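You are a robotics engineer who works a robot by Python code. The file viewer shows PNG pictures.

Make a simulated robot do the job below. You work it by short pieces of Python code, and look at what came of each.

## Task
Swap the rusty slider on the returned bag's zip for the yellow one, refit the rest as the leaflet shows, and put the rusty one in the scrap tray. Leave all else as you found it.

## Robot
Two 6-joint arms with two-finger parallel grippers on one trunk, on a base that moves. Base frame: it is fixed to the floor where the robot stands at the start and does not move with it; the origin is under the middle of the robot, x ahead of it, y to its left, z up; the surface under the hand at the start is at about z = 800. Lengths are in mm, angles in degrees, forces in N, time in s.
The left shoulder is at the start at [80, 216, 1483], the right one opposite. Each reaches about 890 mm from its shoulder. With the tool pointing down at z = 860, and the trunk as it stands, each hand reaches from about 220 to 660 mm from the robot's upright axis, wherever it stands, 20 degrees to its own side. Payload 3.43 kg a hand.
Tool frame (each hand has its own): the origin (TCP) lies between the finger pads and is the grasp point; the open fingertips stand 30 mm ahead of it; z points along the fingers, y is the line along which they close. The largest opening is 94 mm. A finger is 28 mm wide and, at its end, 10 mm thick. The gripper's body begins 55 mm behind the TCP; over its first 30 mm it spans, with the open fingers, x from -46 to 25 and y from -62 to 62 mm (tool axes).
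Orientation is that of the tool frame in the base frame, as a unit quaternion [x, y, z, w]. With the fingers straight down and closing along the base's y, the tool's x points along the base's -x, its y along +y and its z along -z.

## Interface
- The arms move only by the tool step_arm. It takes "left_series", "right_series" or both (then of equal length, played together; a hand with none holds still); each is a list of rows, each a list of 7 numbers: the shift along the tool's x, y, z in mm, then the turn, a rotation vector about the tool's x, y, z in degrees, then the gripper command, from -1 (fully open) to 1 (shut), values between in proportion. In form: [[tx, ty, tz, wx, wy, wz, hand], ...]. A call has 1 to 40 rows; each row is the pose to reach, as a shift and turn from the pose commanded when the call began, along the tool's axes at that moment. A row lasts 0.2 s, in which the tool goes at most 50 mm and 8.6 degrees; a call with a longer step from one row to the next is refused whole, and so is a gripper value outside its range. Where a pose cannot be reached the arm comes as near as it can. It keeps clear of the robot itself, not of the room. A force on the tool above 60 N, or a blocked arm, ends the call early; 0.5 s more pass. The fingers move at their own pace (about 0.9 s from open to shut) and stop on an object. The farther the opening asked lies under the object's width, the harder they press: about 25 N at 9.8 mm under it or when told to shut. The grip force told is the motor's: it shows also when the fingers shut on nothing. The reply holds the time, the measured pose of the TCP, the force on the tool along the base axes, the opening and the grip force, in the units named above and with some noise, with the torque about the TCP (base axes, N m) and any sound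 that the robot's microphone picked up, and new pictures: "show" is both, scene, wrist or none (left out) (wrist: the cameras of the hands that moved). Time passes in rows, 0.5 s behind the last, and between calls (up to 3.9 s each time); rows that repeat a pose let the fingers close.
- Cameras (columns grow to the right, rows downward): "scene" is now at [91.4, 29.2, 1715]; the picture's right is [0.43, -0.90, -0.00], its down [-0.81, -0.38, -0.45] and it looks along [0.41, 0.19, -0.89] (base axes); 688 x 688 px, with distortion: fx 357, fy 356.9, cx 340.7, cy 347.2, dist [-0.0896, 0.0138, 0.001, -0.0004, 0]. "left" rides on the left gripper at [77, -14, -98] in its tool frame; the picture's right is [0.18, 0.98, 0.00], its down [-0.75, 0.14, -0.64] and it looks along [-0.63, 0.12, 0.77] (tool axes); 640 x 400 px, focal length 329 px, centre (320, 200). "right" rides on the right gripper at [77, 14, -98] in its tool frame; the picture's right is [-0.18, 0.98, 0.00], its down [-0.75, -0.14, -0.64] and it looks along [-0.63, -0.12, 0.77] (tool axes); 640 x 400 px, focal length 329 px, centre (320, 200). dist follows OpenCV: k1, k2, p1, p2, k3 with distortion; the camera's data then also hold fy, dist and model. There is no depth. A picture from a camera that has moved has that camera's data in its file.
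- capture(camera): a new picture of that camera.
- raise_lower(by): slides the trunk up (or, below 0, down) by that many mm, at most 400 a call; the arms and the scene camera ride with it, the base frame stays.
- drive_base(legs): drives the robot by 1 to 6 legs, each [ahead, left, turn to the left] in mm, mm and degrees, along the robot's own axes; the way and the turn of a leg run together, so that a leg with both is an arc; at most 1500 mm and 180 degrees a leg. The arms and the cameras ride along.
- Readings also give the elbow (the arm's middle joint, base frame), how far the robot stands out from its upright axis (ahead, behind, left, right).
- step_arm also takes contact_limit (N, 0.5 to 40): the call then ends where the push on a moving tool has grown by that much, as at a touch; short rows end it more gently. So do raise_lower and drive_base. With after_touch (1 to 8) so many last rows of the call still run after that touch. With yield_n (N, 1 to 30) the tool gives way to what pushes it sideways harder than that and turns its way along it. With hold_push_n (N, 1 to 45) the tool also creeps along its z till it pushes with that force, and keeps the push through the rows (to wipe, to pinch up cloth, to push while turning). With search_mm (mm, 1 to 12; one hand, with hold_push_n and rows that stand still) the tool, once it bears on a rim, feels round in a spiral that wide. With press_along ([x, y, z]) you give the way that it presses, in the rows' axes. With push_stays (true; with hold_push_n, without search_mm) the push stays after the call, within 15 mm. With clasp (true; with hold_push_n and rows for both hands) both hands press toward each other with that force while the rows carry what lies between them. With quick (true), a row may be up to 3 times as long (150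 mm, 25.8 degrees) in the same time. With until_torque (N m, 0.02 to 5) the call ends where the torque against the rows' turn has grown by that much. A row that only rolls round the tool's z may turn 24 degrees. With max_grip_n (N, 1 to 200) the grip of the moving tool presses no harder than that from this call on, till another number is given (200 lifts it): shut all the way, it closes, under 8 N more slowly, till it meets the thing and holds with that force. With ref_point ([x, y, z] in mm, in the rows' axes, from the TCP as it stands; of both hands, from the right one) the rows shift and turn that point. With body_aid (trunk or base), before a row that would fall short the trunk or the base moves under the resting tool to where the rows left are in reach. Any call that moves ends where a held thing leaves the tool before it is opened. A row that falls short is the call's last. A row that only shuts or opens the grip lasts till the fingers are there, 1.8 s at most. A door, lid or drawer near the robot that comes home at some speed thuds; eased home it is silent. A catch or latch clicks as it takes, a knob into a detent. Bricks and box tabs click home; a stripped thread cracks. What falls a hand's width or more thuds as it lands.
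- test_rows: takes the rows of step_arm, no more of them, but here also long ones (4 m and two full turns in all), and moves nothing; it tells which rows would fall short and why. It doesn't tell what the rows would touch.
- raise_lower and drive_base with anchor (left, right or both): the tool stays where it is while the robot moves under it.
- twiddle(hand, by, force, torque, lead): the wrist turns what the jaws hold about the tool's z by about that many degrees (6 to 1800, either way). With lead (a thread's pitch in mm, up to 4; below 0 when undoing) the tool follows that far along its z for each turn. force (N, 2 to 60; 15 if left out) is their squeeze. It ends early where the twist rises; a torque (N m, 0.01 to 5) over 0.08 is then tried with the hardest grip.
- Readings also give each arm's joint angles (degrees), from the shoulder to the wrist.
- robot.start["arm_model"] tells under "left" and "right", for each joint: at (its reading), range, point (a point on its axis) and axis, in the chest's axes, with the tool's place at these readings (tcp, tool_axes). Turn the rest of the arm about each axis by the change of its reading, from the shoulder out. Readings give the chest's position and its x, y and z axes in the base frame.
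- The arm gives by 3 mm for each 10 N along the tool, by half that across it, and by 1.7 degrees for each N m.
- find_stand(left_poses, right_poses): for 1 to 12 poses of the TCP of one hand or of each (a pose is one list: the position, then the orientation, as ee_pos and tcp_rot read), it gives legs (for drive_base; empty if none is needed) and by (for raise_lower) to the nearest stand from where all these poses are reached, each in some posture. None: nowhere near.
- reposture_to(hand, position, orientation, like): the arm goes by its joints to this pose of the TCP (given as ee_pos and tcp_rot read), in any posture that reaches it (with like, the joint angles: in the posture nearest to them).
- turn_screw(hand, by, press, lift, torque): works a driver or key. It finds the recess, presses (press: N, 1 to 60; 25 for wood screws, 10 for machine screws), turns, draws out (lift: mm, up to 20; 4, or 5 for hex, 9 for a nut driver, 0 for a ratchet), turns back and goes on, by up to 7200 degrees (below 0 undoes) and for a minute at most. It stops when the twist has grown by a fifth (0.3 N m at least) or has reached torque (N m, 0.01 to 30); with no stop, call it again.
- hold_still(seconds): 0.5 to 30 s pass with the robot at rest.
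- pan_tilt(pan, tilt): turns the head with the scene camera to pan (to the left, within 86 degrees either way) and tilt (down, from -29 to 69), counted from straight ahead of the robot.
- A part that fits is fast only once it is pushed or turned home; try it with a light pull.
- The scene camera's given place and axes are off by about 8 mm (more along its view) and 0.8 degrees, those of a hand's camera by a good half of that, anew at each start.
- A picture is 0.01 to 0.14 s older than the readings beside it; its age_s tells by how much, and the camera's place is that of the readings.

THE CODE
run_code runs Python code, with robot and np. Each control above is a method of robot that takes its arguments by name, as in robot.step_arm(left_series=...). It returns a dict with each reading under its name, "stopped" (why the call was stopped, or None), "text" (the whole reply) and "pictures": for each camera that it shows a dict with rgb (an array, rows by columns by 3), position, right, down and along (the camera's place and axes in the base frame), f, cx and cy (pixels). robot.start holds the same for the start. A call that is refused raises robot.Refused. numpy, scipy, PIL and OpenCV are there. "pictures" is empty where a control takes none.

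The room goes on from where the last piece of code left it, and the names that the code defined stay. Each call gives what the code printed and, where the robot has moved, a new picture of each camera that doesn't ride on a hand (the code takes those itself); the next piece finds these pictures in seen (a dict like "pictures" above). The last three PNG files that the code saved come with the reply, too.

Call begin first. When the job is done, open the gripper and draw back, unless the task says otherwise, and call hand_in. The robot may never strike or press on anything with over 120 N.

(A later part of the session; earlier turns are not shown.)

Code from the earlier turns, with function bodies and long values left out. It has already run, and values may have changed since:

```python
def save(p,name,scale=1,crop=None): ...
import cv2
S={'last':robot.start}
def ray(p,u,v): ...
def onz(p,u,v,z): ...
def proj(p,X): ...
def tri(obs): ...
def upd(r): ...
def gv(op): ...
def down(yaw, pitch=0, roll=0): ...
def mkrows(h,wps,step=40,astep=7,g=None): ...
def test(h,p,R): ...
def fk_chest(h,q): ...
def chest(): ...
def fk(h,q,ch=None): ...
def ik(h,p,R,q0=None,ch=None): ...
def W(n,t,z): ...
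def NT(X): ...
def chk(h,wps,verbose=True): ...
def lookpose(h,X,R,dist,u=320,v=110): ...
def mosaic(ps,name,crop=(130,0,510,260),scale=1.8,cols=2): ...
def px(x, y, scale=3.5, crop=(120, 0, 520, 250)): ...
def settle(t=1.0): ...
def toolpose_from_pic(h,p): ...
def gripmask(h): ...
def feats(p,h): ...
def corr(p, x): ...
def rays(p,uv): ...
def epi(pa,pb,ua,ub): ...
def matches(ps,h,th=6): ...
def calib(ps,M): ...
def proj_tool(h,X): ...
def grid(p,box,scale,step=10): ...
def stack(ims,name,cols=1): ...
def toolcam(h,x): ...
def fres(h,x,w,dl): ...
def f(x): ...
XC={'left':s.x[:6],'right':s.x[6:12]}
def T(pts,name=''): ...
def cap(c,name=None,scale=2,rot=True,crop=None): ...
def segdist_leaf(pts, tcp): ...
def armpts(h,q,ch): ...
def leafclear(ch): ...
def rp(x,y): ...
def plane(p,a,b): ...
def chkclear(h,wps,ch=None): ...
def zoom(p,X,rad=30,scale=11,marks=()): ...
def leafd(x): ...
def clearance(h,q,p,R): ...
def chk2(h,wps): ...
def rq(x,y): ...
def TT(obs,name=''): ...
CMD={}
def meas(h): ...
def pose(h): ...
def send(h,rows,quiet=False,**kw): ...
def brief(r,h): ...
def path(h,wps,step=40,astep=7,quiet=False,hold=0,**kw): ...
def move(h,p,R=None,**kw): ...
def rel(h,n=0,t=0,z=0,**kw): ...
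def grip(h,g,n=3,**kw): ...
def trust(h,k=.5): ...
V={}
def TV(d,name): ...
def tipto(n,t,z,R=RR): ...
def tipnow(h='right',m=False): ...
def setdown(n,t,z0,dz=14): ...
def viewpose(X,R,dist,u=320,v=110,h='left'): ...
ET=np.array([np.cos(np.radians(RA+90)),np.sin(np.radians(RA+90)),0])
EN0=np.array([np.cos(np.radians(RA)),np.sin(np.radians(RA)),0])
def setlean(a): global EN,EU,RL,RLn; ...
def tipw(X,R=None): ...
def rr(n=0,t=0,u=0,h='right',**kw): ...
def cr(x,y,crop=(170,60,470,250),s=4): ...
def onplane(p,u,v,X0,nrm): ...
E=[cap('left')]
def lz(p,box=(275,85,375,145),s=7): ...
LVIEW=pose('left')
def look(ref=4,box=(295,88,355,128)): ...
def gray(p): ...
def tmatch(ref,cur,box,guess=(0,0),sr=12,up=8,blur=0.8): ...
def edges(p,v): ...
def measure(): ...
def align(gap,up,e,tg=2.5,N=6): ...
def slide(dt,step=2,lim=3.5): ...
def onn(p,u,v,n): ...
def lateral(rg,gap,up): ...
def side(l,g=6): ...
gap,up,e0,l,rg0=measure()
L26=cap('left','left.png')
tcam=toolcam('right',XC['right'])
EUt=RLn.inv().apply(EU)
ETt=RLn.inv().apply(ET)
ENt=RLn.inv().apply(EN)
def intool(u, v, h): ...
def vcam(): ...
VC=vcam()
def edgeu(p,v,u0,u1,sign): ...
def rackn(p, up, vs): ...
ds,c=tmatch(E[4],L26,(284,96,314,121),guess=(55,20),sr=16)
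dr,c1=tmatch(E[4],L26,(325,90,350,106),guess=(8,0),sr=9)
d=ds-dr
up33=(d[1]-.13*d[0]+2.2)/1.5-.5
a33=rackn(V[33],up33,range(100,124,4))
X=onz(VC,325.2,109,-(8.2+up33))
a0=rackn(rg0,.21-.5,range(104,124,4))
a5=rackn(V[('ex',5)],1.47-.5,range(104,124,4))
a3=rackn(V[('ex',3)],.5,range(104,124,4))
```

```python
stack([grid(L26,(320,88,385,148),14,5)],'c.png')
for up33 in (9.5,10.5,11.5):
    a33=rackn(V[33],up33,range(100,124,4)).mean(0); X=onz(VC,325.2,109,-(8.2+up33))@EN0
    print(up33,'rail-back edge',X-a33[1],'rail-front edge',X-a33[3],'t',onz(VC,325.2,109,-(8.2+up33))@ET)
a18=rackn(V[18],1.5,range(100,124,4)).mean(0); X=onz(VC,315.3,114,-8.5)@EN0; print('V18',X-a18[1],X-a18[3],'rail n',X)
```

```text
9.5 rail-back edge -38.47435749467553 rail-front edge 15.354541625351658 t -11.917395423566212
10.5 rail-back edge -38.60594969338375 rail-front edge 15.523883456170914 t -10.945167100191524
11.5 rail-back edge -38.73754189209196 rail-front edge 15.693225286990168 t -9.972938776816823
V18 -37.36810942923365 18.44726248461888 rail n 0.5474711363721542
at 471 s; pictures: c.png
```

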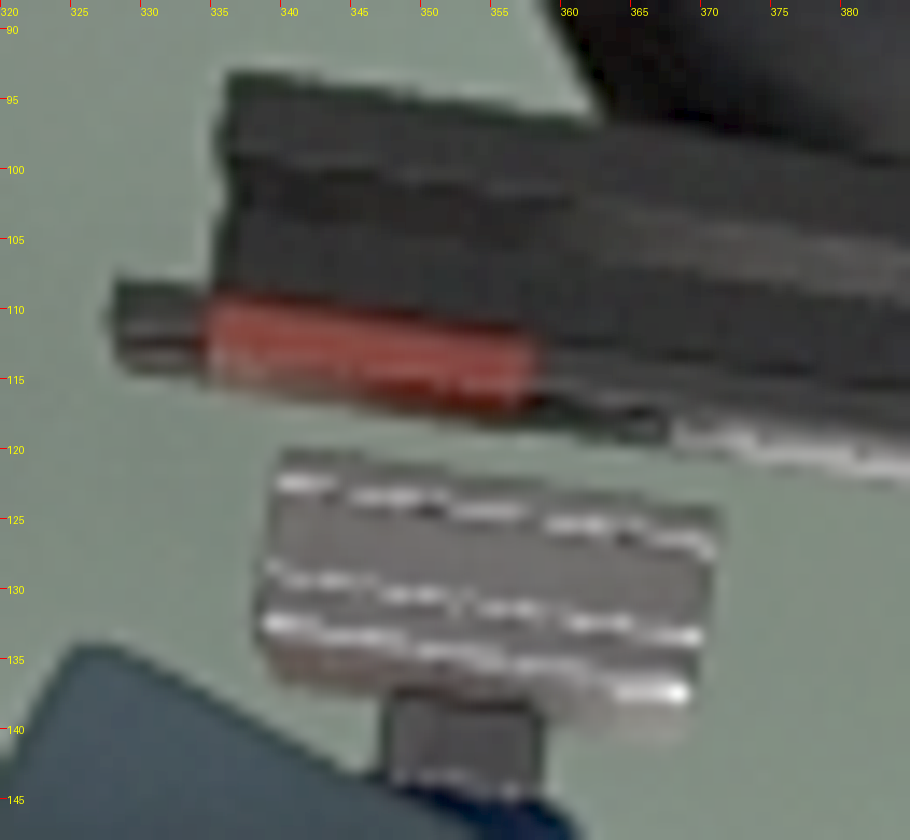

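```python
rr(n=-3.6,step=1.5,hold=2); settle(.7)
V[35]=cap('right'); L27=cap('left')
d,c=tmatch(V[33],V[35],(310,94,336,114)); print(d,c,'rail in tool',intool(325.2+d[0],109+d[1],18.3))
a35=rackn(V[35],10.2,range(100,124,4)).mean(0); print('back edge',a35[1],'rail',onz(VC,325.2+d[0],109+d[1],-18.4)@EN0)
rr(t=-33,step=4); rr(u=-9.8,step=3,hold=2)
gap,up,e,l,rg=measure(); print(rackn(rg,up-.5,range(104,124,4)).mean(0))
stack([grid(V[35],(265,70,375,150),7,5),grid(rg,(265,70,375,150),7,5)],'b.png',2)
```

```text
right t 472.2 NT [456.6   18.15 985.1 ]  res [0.95 0.8  0.8 ] [0. 0. 0.] F [-0.03  0.17 -0.24] T [0.   0.02 0.  ] op 5.2 gf 24.5
[-9.25 -2.25] 0.74 rail in tool [ -0.33 -13.32]
back edge 40.73528413233639 rail 1.8870075178673182
right t 475.2 NT [454.66 -15.2  985.1 ]  res [-0.27  0.44  0.8 ] [ 0.07 -0.09 -0.01] F [0.49 0.7  0.7 ] T [ 0.01 -0.02 -0.04] op 5.2 gf 24.5
right t 476.7 NT [457.26 -14.31 975.3 ]  res [1.17 1.36 0.73] [0. 0. 0.] F [0.01 0.06 0.11] T [0.02 0.   0.05] op 5.2 gf 24.7
rail shift [ 9.12 -1.12] 1.0 slider shift [ 6.5 -1.5] 0.88 true gap 4.7  height error 1.44
rack shift [-5.38 -3.75] 1.0 lateral error -2.72  t resid 5.2
[286.08  39.56 362.65 -14.36]
at 477 s; pictures: scene, b.png
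```

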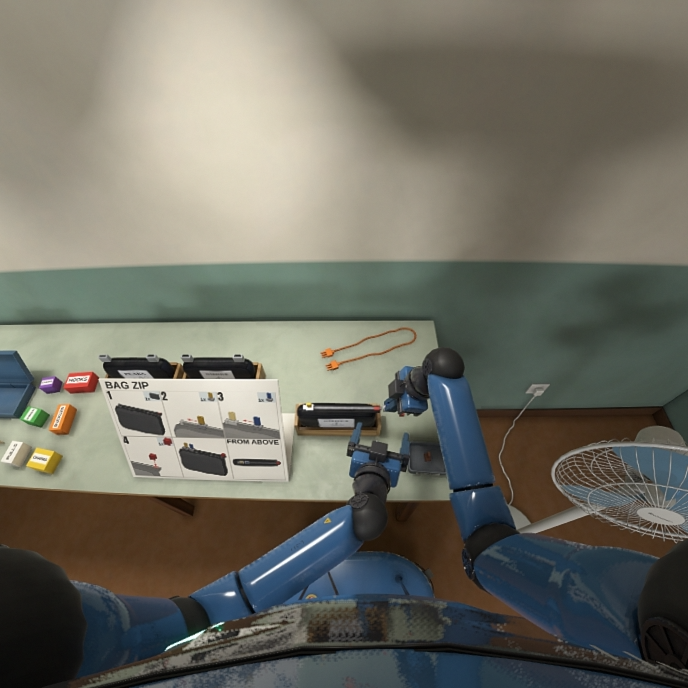

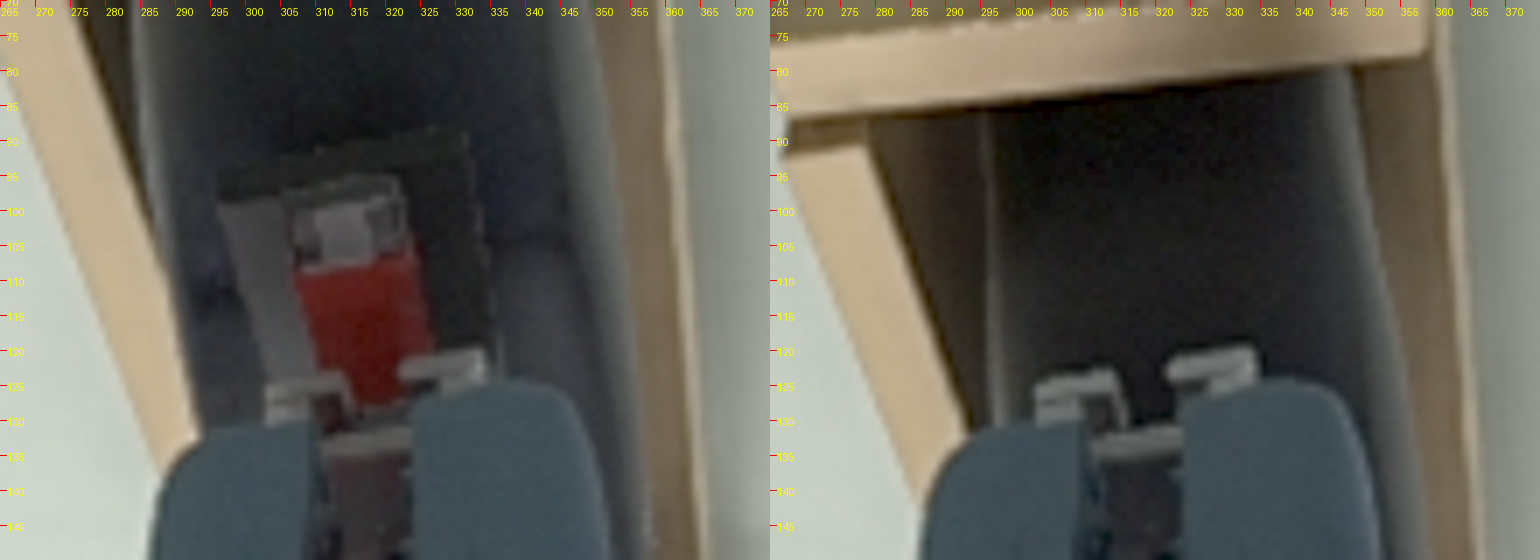

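```python
ETG=-2.2
for i in range(7):
    rr(n=-(e-ETG)*.8,t=gap-1.5,u=-(up-.7)*.9,step=1,hold=1,quiet=True)
    gap,up,e,l,rg=measure()
    if abs(up-.7)<.3 and abs(e-ETG)<.5 and gap<2.6: break
r=rr(t=gap+2.5,step=.75,hold=3,contact_limit=3)
l,rg=look(3,(305,88,365,128)); gap,up=side(l,15); lateral(rg,gap,up)
```

```text
rail shift [ 9.25 -1.12] 1.0 slider shift [10. -2.] 0.92 true gap 2.5  height error 0.82
rack shift [-6.   -5.62] 1.0 lateral error -2.53  t resid 5.1
right t 480.8 NT [457.96  -8.29 974.6 ]  F [ 0.41 -0.41  0.9 ] T [ 0.03  0.05 -0.01] op 5.2 gf 24.4
  > stopped in row 7 (right hand): the force on the tool changed by as much as was asked; the commanded pose now lies on the row's line, as far along as the tool got
[461.43   1.93 946.51] [461.43   1.93 946.51]
rail shift [ 9.25 -1.25] 1.0 slider shift [18.12 -1.88] 0.9 true gap -3.0  height error 0.28
rack shift [ -8.12 -11.38] 0.99 lateral error -2.42  t resid 4.9
at 481 s; pictures: scene, c.png, b.png
```

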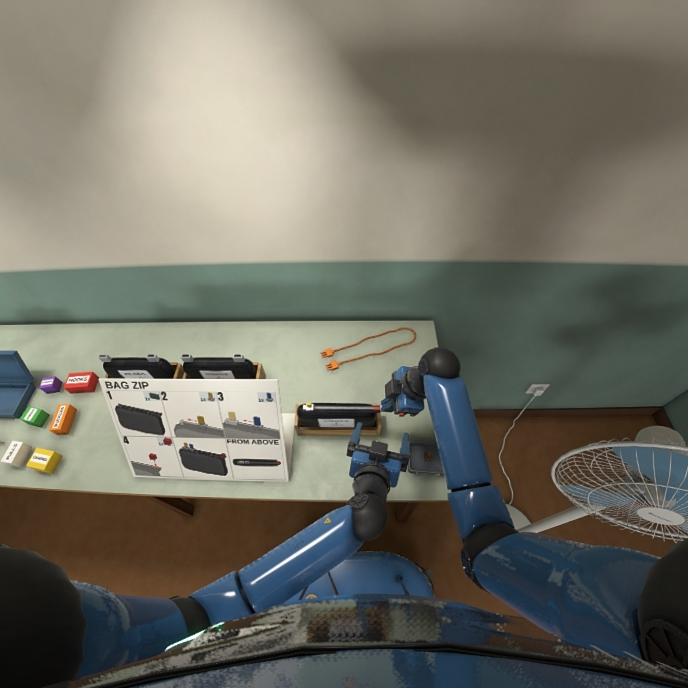

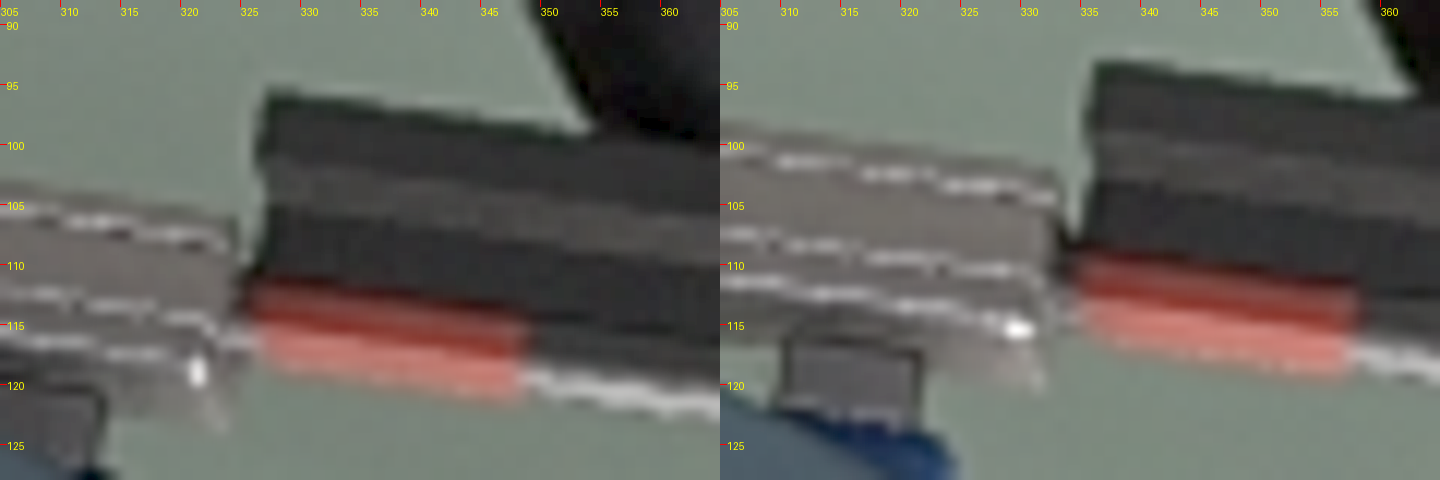

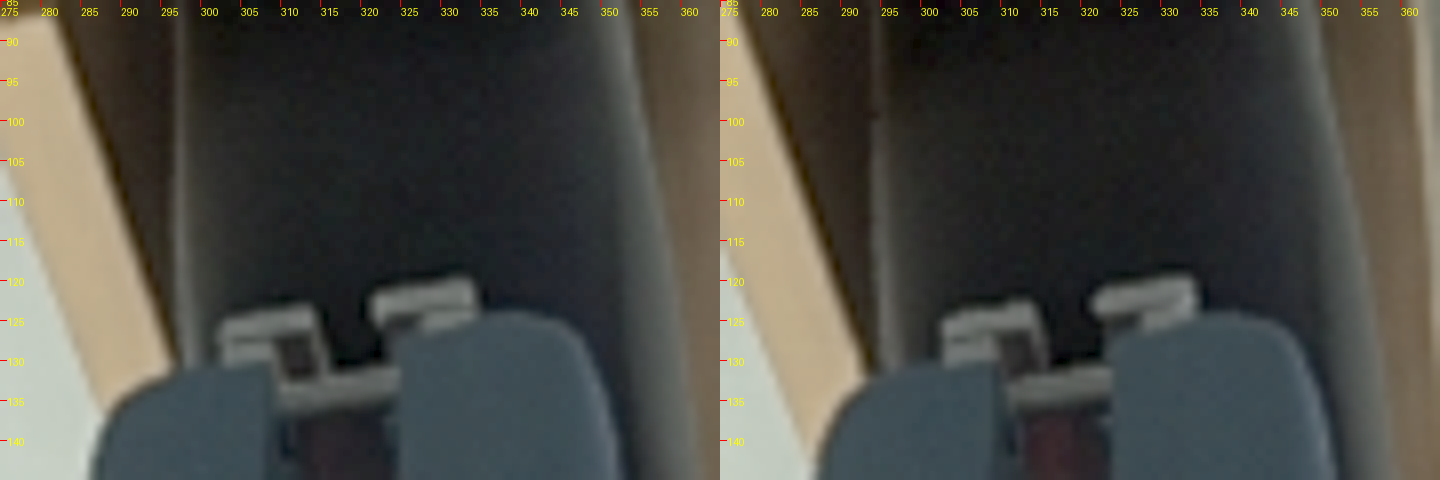

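```python
import inspect
CMD['right']=meas('right')
brief(settle(.5),'right'); print(tipnow(m=True))
r=rr(u=.6,step=.7); brief(settle(.5),'right')
l,rg=look(2,(305,88,365,128))
```

```text
right t 482.0 NT [458.03  -8.42 974.5 ]  res [-0.02 -0.1   0.  ] [ 0.09 -0.08 -0.08] F [-0.34  0.41  0.65] T [ 0.01 -0.   -0.03] op 5.2 gf 24.4
[461.46   1.88 946.53]
right t 482.6 NT [458.13  -8.44 975.1 ]  res [ 0.14 -0.12  0.  ] [-0.09 -0.07 -0.02] F [ 0.68 -0.58 -0.7 ] T [ 0.03  0.02 -0.02] op 5.2 gf 23.9
right t 483.1 NT [458.22  -8.46 974.8 ]  res [ 0.24 -0.15 -0.3 ] [-0.09 -0.07 -0.02] F [ 0.34  0.14 -0.45] T [0.03 0.01 0.  ] op 5.2 gf 24.5
[461.64   1.74 946.8 ] [461.36   1.94 947.11]
at 484 s; pictures: scene, c.png, b.png
```

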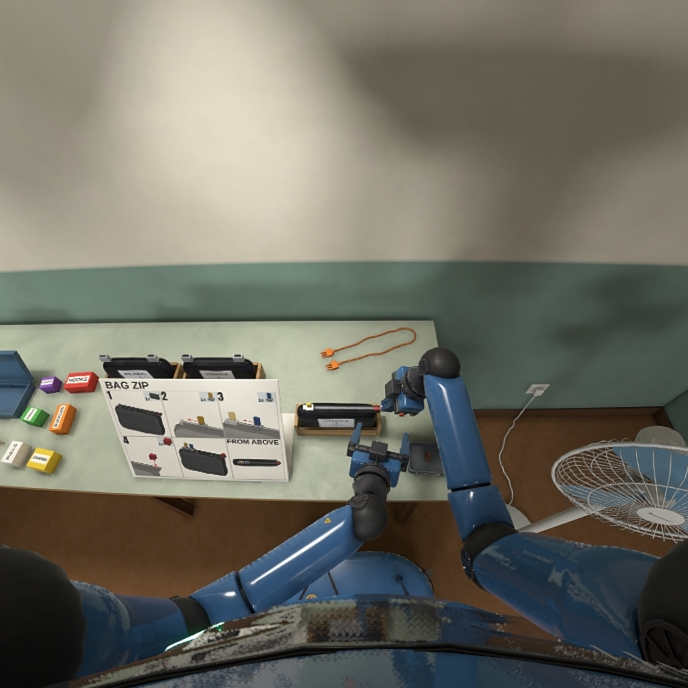

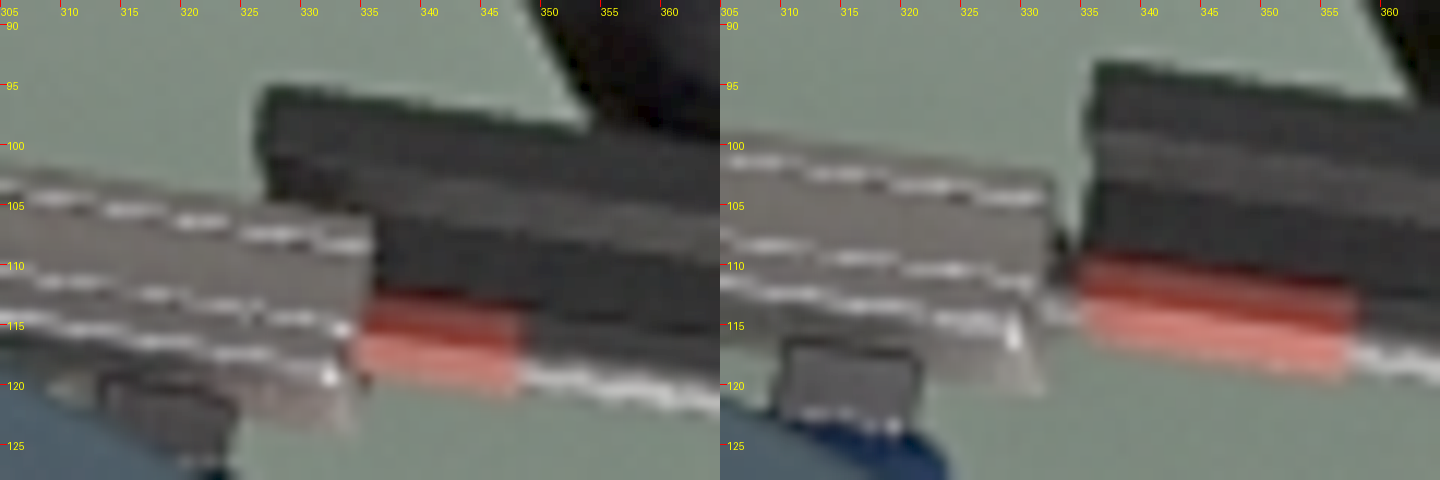

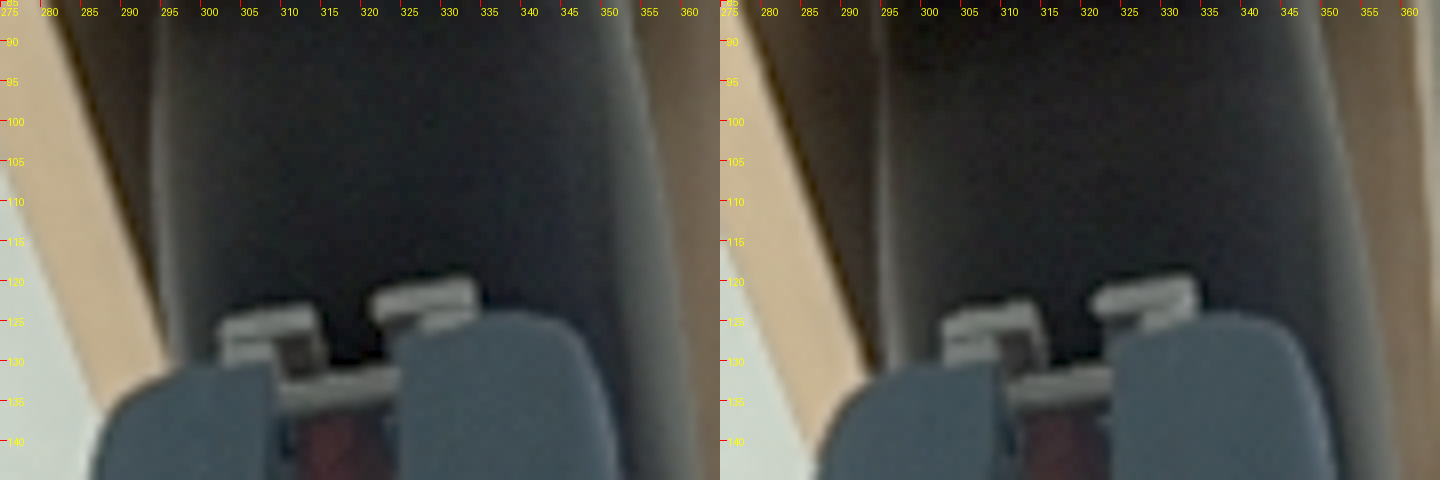

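```python
r=rr(t=8,step=.7,contact_limit=3); brief(settle(.5),'right')
l,rg=look(2,(305,88,365,128))
```

```text
right t 486.3 NT [456.69  -1.48 975.9 ]  res [-1.47 -1.16  0.8 ] [-0.09 -0.07 -0.02] F [ 1.5 -1.   1.2] T [-0.01 -0.01 -0.02] op 5.2 gf 24.2
right t 486.8 NT [456.79  -1.5  975.9 ]  res [-1.37 -1.18  0.8 ] [-0.09 -0.07 -0.02] F [ 0.55 -0.37  0.72] T [-0.   -0.01 -0.03] op 5.2 gf 24.0
[460.23   8.81 947.8 ] [461.54   9.93 947.11]
at 488 s; pictures: scene, c.png, b.png
```

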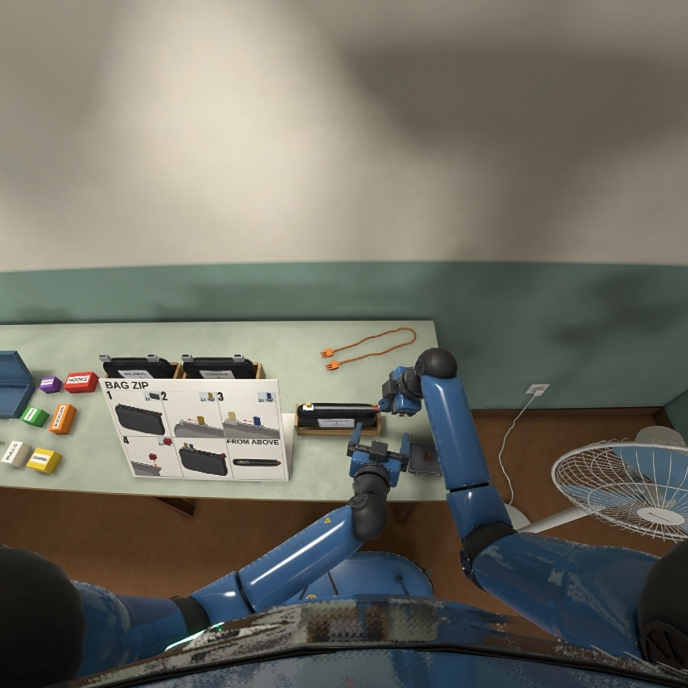

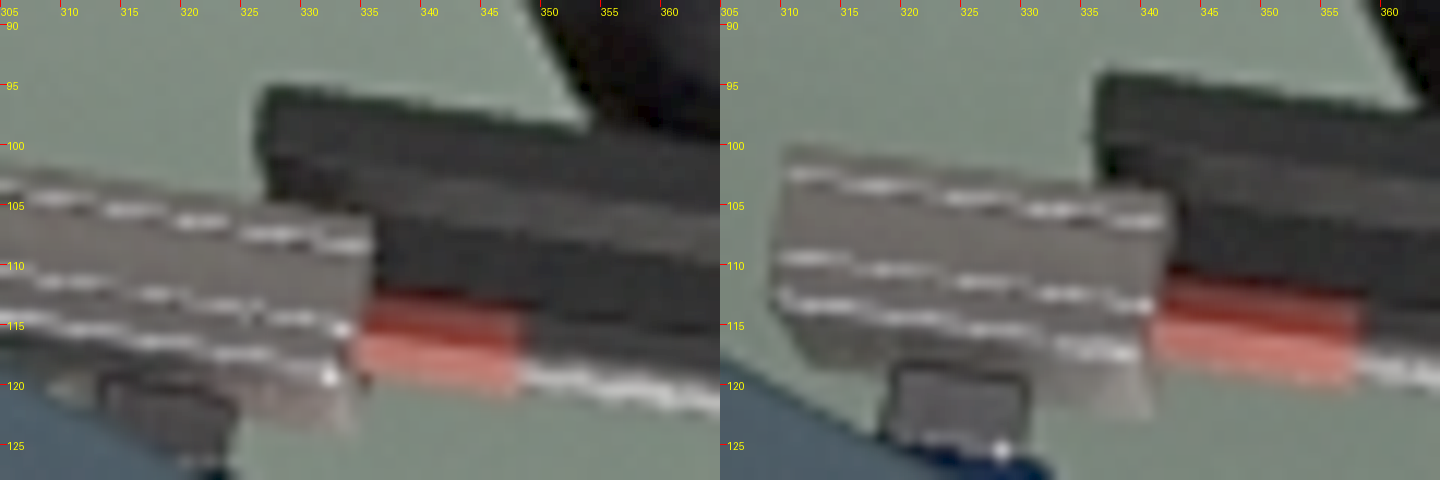

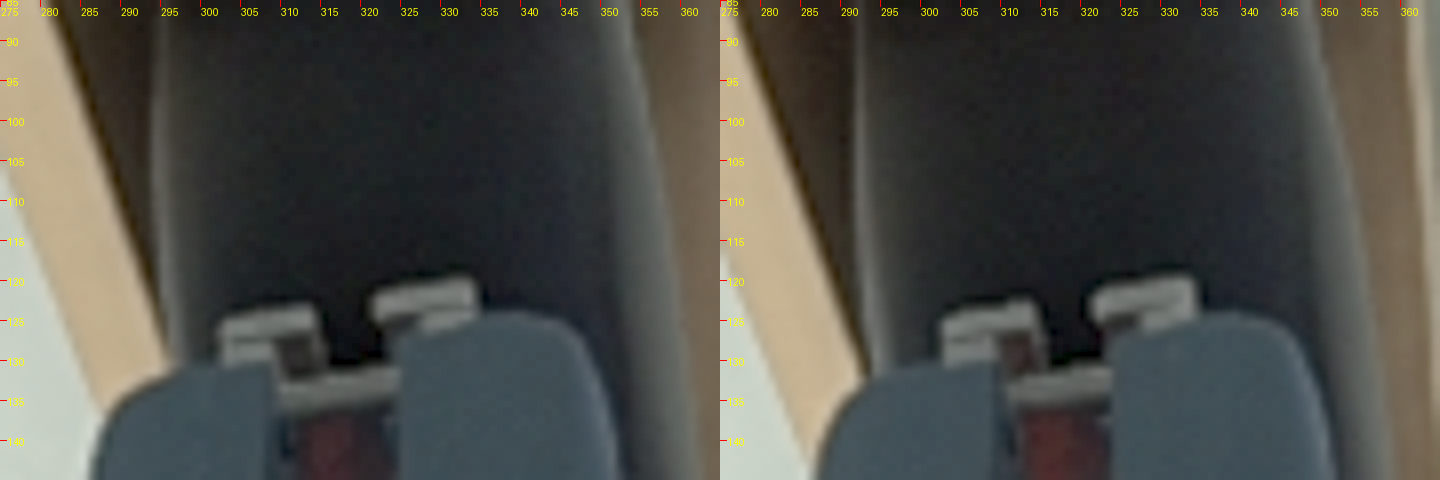

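```python
r=rr(t=10,step=1,contact_limit=4); 
if not r['stopped']:
    r=rr(t=15,step=2,contact_limit=5)
brief(settle(.5),'right')
l,rg=look(4,(320,88,400,138))
cap('left','a.png',2)
```

```text
right t 489.9 NT [457.3    8.69 975.9 ]  res [-1.07 -0.99  0.8 ] [-0.09 -0.07 -0.02] F [0.15 0.17 0.  ] T [-0.02  0.03  0.02] op 5.2 gf 24.3
right t 491.9 NT [458.78  23.48 976.8 ]  res [ 0.07 -1.2   1.7 ] [-0.09 -0.07 -0.02] F [ 0.53  0.07 -1.3 ] T [-0.   -0.01 -0.01] op 5.2 gf 24.2
right t 492.4 NT [458.68  23.5  976.9 ]  res [-0.02 -1.17  1.8 ] [-0.09 -0.07 -0.02] F [ 0.34 -0.32 -0.58] T [-0.01  0.    0.  ] op 5.2 gf 24.6
[462.19  33.68 948.8 ] [462.08  34.93 947.11]
at 493 s; pictures: scene, c.png, b.png, a.png
```

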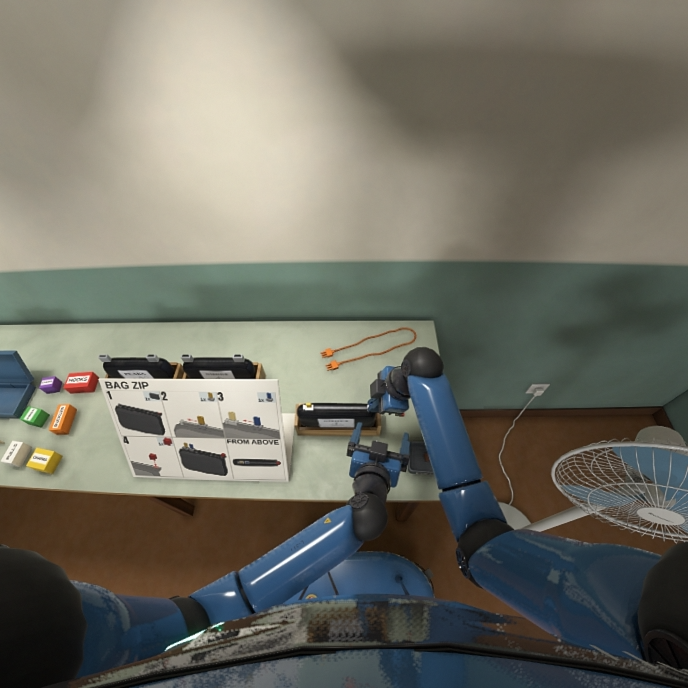

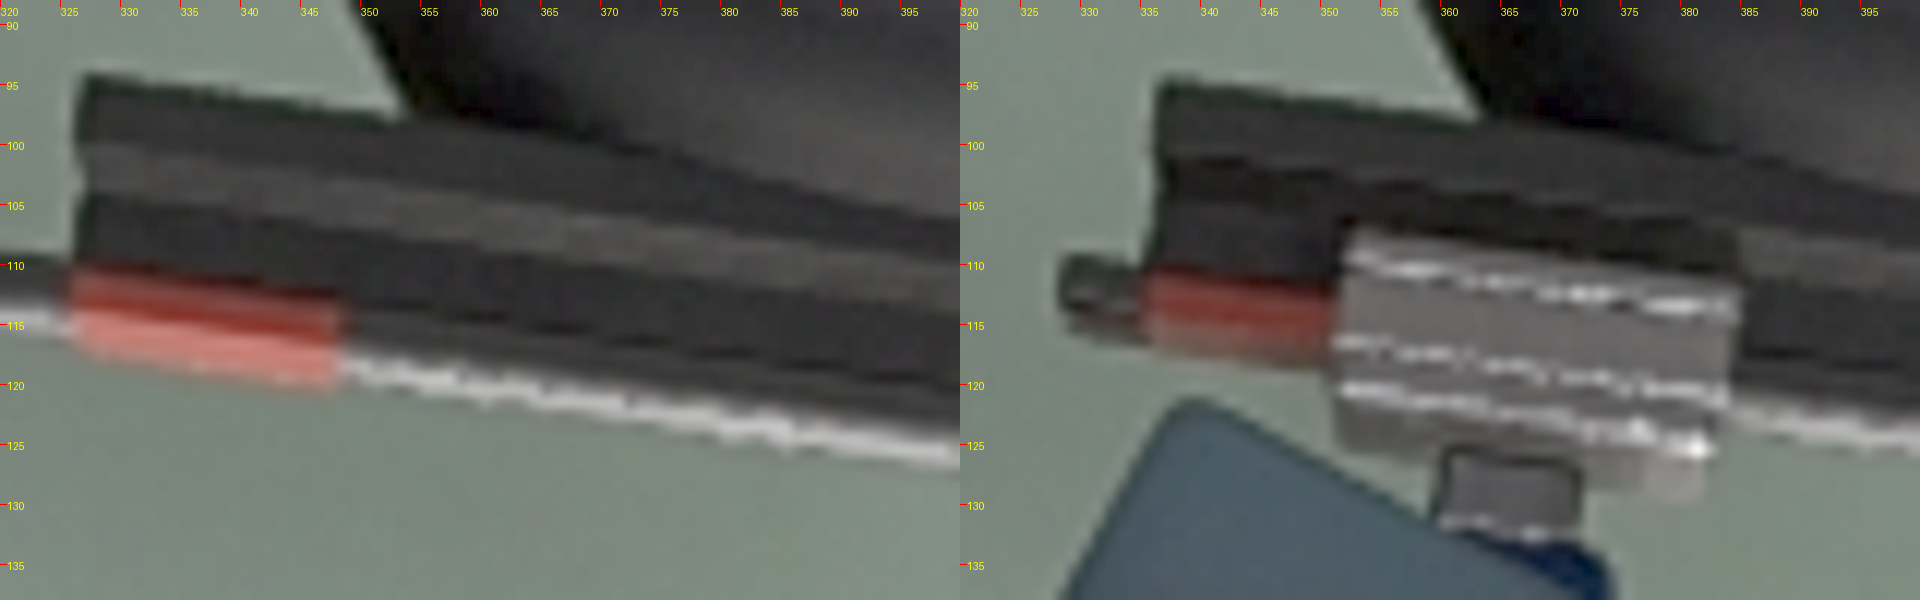

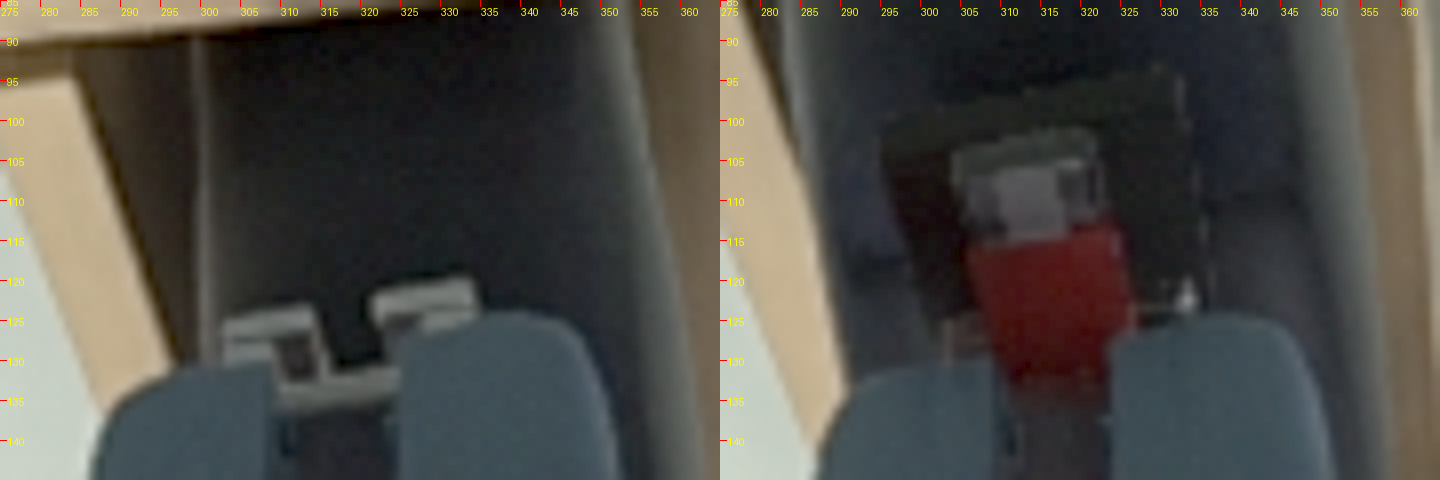

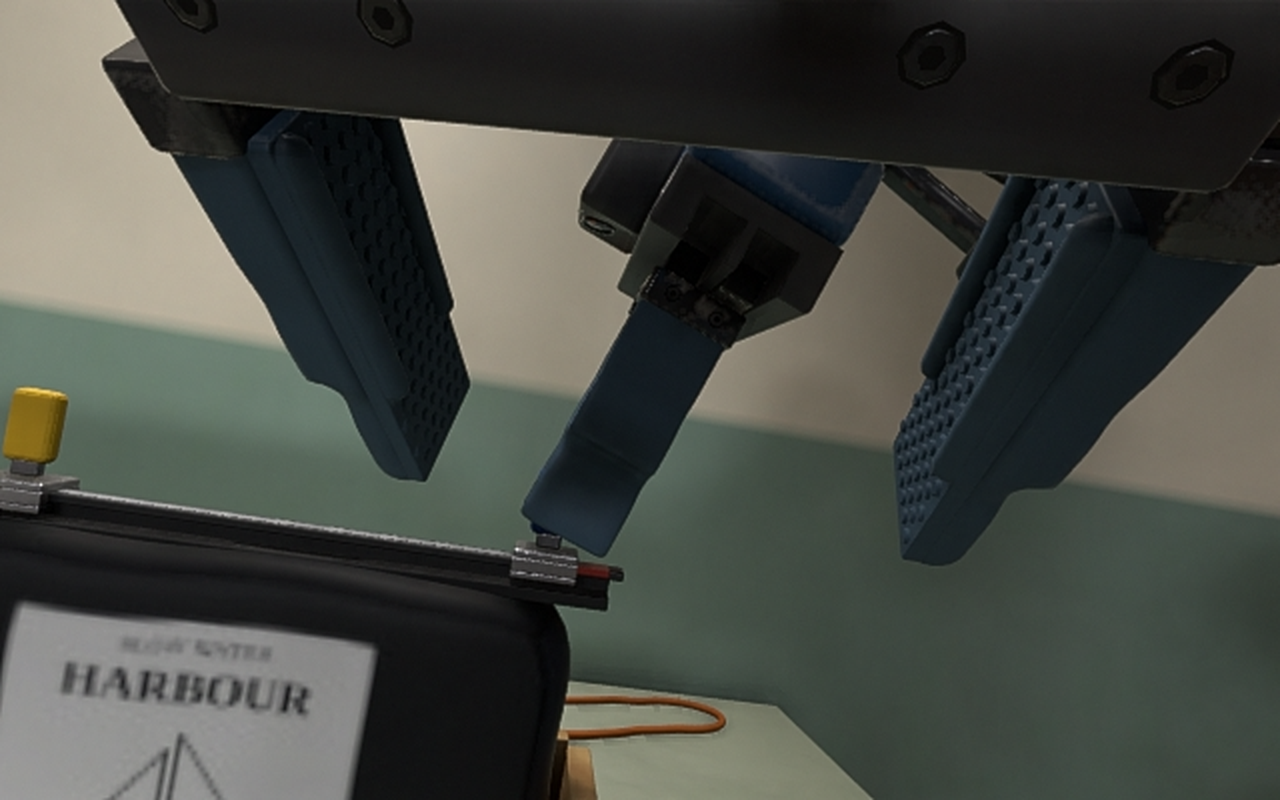

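```python
wl=[(LVIEW[0]+W(-10,100,5),LVIEW[1])]
if chk2('left',wl): path('left',wl,step=25)
for k in range(3):
    r=rr(t=37,u=-0.2,step=3,contact_limit=6)
    if r['stopped']: break
brief(settle(.5),'right'); print(tipnow(m=True))
l=cap('left','a.png',2)
```

```text
left ik 0 qend [-44.5  -25.1    0.   109.26 -45.37 -36.81  54.86] leaf clearance arm/hand [212  58] at [4 4] of 5
left t 494.5 NT [352.98 125.96 990.8 ]  res [ 1.15 -0.26  2.14] [ 0.26  0.2  -0.01] F [ 0.36 -0.2  -0.1 ] T [0.   0.01 0.01] op 93.8 gf 0.0
right t 497.6 NT [458.04  61.73 974.7 ]  res [-1.5   0.06 -0.2 ] [-0.1 -0.2 -0.2] F [ 2.52 -2.29  1.1 ] T [-0.06 -0.08 -0.06] op 5.2 gf 24.6
right t 500.6 NT [459.99  98.37 973.9 ]  res [-0.38 -0.29 -0.8 ] [-0.18 -0.27 -0.22] F [ 3.03 -1.49  0.7 ] T [-0.04 -0.11 -0.1 ] op 5.2 gf 24.9
right t 503.6 NT [460.55 134.84 975.7 ]  res [-0.65 -0.8   1.2 ] [-0.1 -0.2 -0.2] F [ 1.18 -2.67  4.1 ] T [-0.01 -0.05 -0.04] op 5.2 gf 24.3
right t 504.1 NT [460.6  135.04 975.7 ]  res [-0.6  -0.61  1.2 ] [ 0.   -0.15 -0.1 ] F [ 0.65 -1.73  3.67] T [-0.02 -0.01 -0.05] op 5.2 gf 24.5
[464.07 145.28 947.72]
at 504 s; pictures: scene, a.png
```

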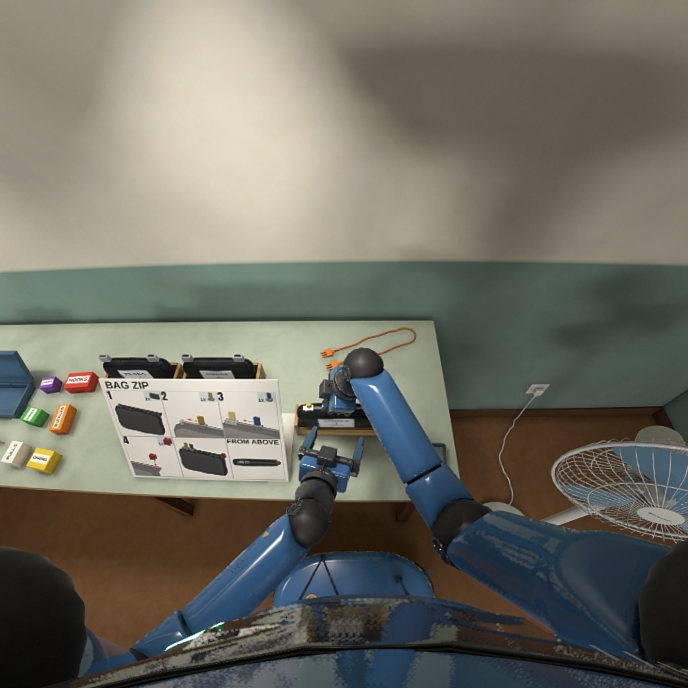

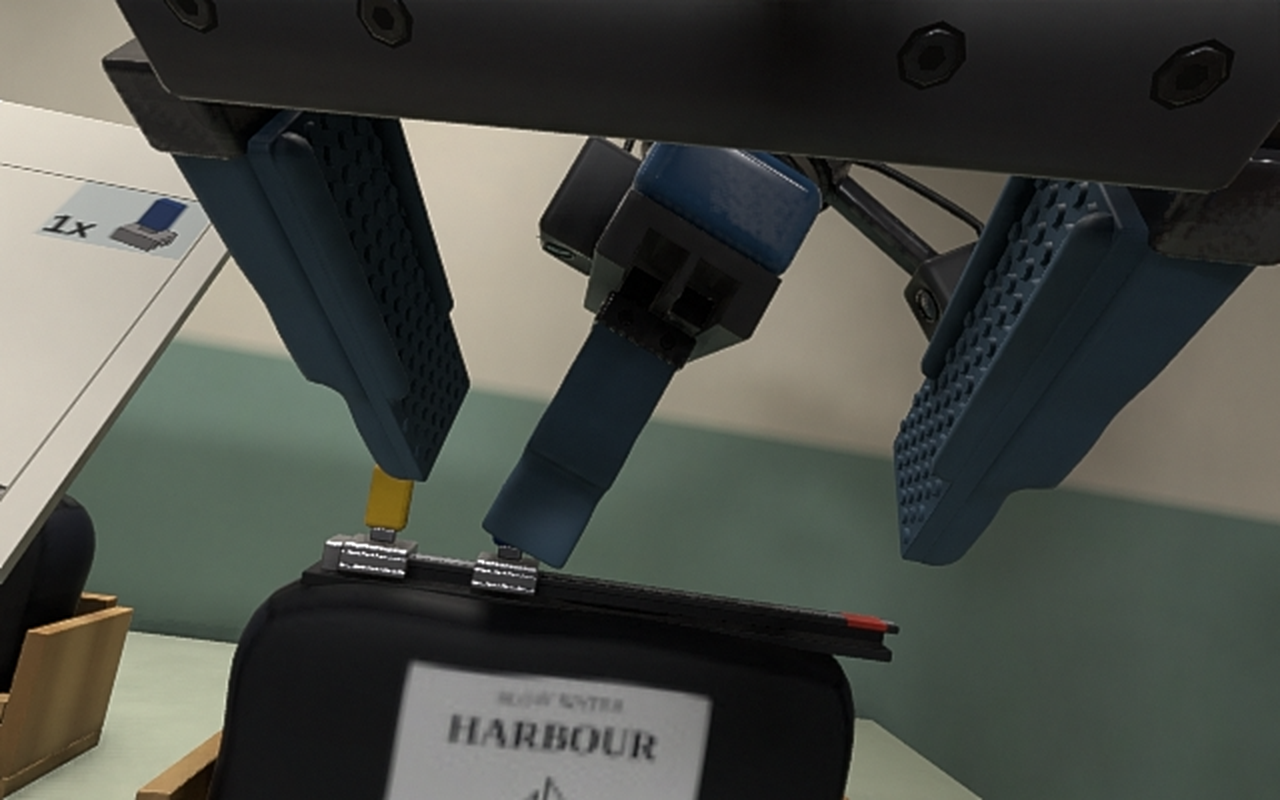

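```python
r=rr(u=1.1,step=.6); brief(settle(.5),'right')
r=rr(t=17,step=1.5,contact_limit=4); brief(settle(.5),'right'); print(tipnow(m=True))
l=cap('left','a.png',2)
grid(l,(400,95,490,145),14,5).rotate(180).save('b.png')
```

```text
right t 504.8 NT [460.21 135.96 976.2 ]  res [-0.85  0.31  0.61] [-0.18 -0.14 -0.03] F [ 0.39  0.31 -0.3 ] T [-0.03 -0.08 -0.01] op 5.2 gf 23.9
right t 505.3 NT [460.12 135.98 976.2 ]  res [-0.95  0.33  0.61] [ 0.   -0.15 -0.1 ] F [ 1.56 -0.37 -0.36] T [-0.02 -0.06 -0.05] op 5.2 gf 24.2
right t 508.1 NT [460.84 150.66 975.8 ]  res [-0.6  -1.99  0.21] [-0.25 -0.18 -0.21] F [ 2.08 -1.56  2.1 ] T [-0.04 -0.06 -0.06] op 5.2 gf 24.6
right t 508.6 NT [460.86 150.75 975.8 ]  res [-0.57 -1.89  0.21] [-0.1 -0.2 -0.2] F [ 2.18 -0.8   1.06] T [-0.04 -0.11 -0.09] op 5.2 gf 24.3
[464.37 160.95 947.8 ]
at 509 s; pictures: scene, a.png, b.png
```

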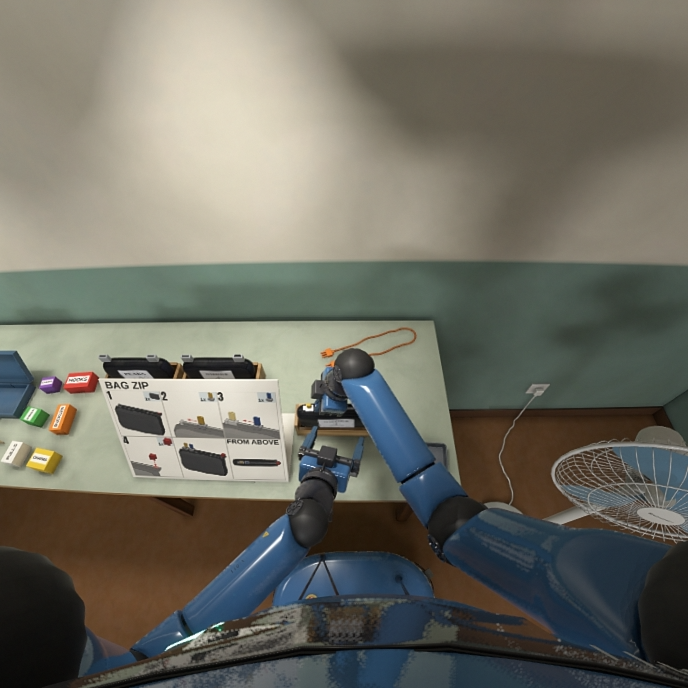

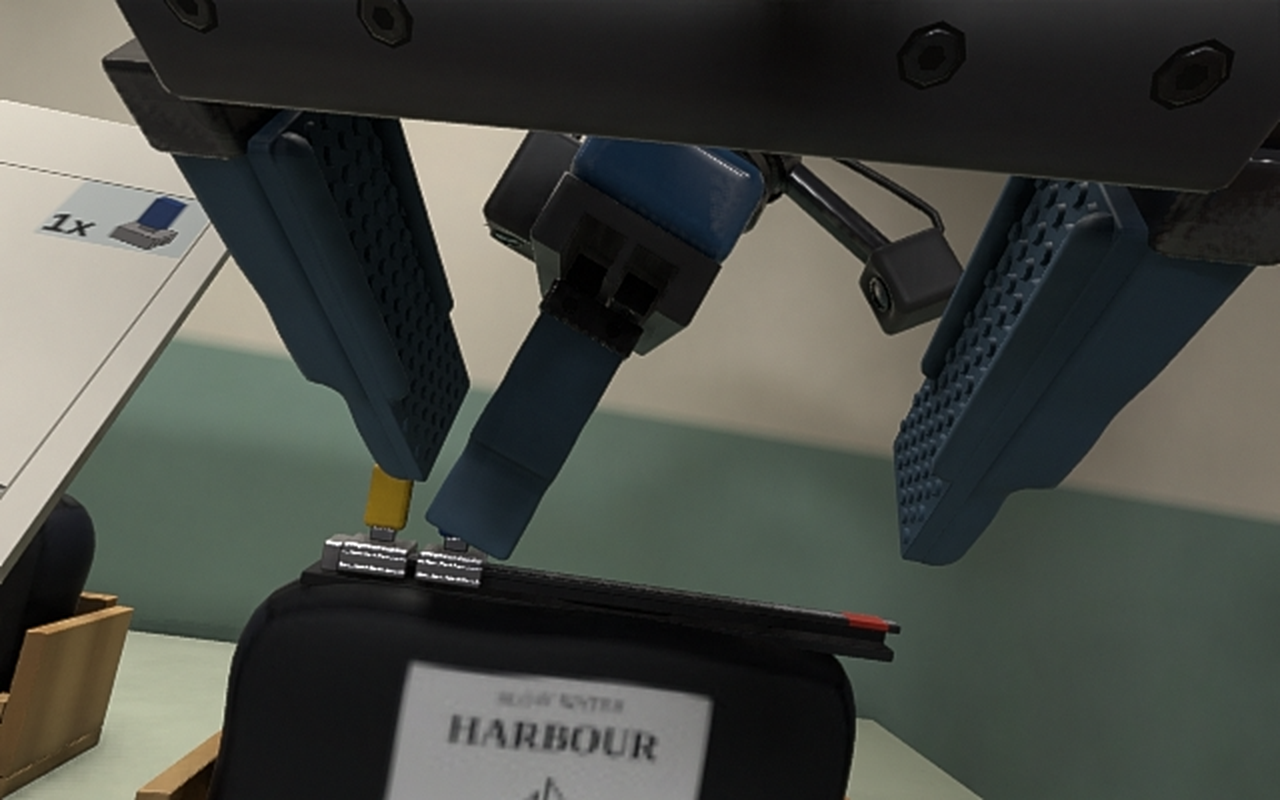

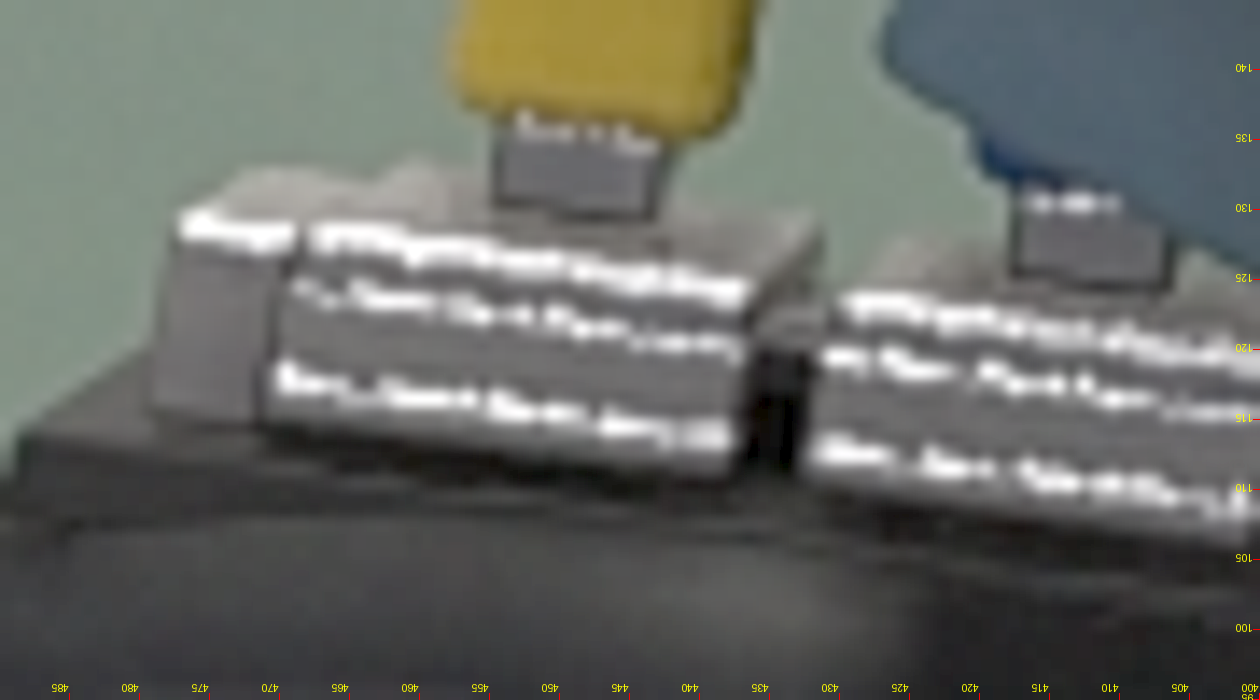

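```python
r=rr(t=3.2,u=.3,step=.5,contact_limit=4); brief(settle(.6),'right'); print(tipnow(m=True))
l=cap('left','a.png',2)
grid(l,(400,95,490,145),14,5).rotate(180).save('b.png')
```

```text
right t 510.3 NT [461.99 154.8  977.1 ]  res [ 0.52 -1.05  1.21] [-0.25 -0.18 -0.21] F [ 1.6  -1.44 -1.4 ] T [-0.09 -0.04 -0.06] op 5.2 gf 25.0
right t 510.9 NT [461.94 155.02 977.1 ]  res [ 0.47 -0.83  1.21] [-0.17 -0.11 -0.19] F [ 1.68 -1.25 -1.66] T [-0.09 -0.07 -0.08] op 5.2 gf 24.6
[465.41 165.18 949.09]
at 511 s; pictures: scene, a.png, b.png
```

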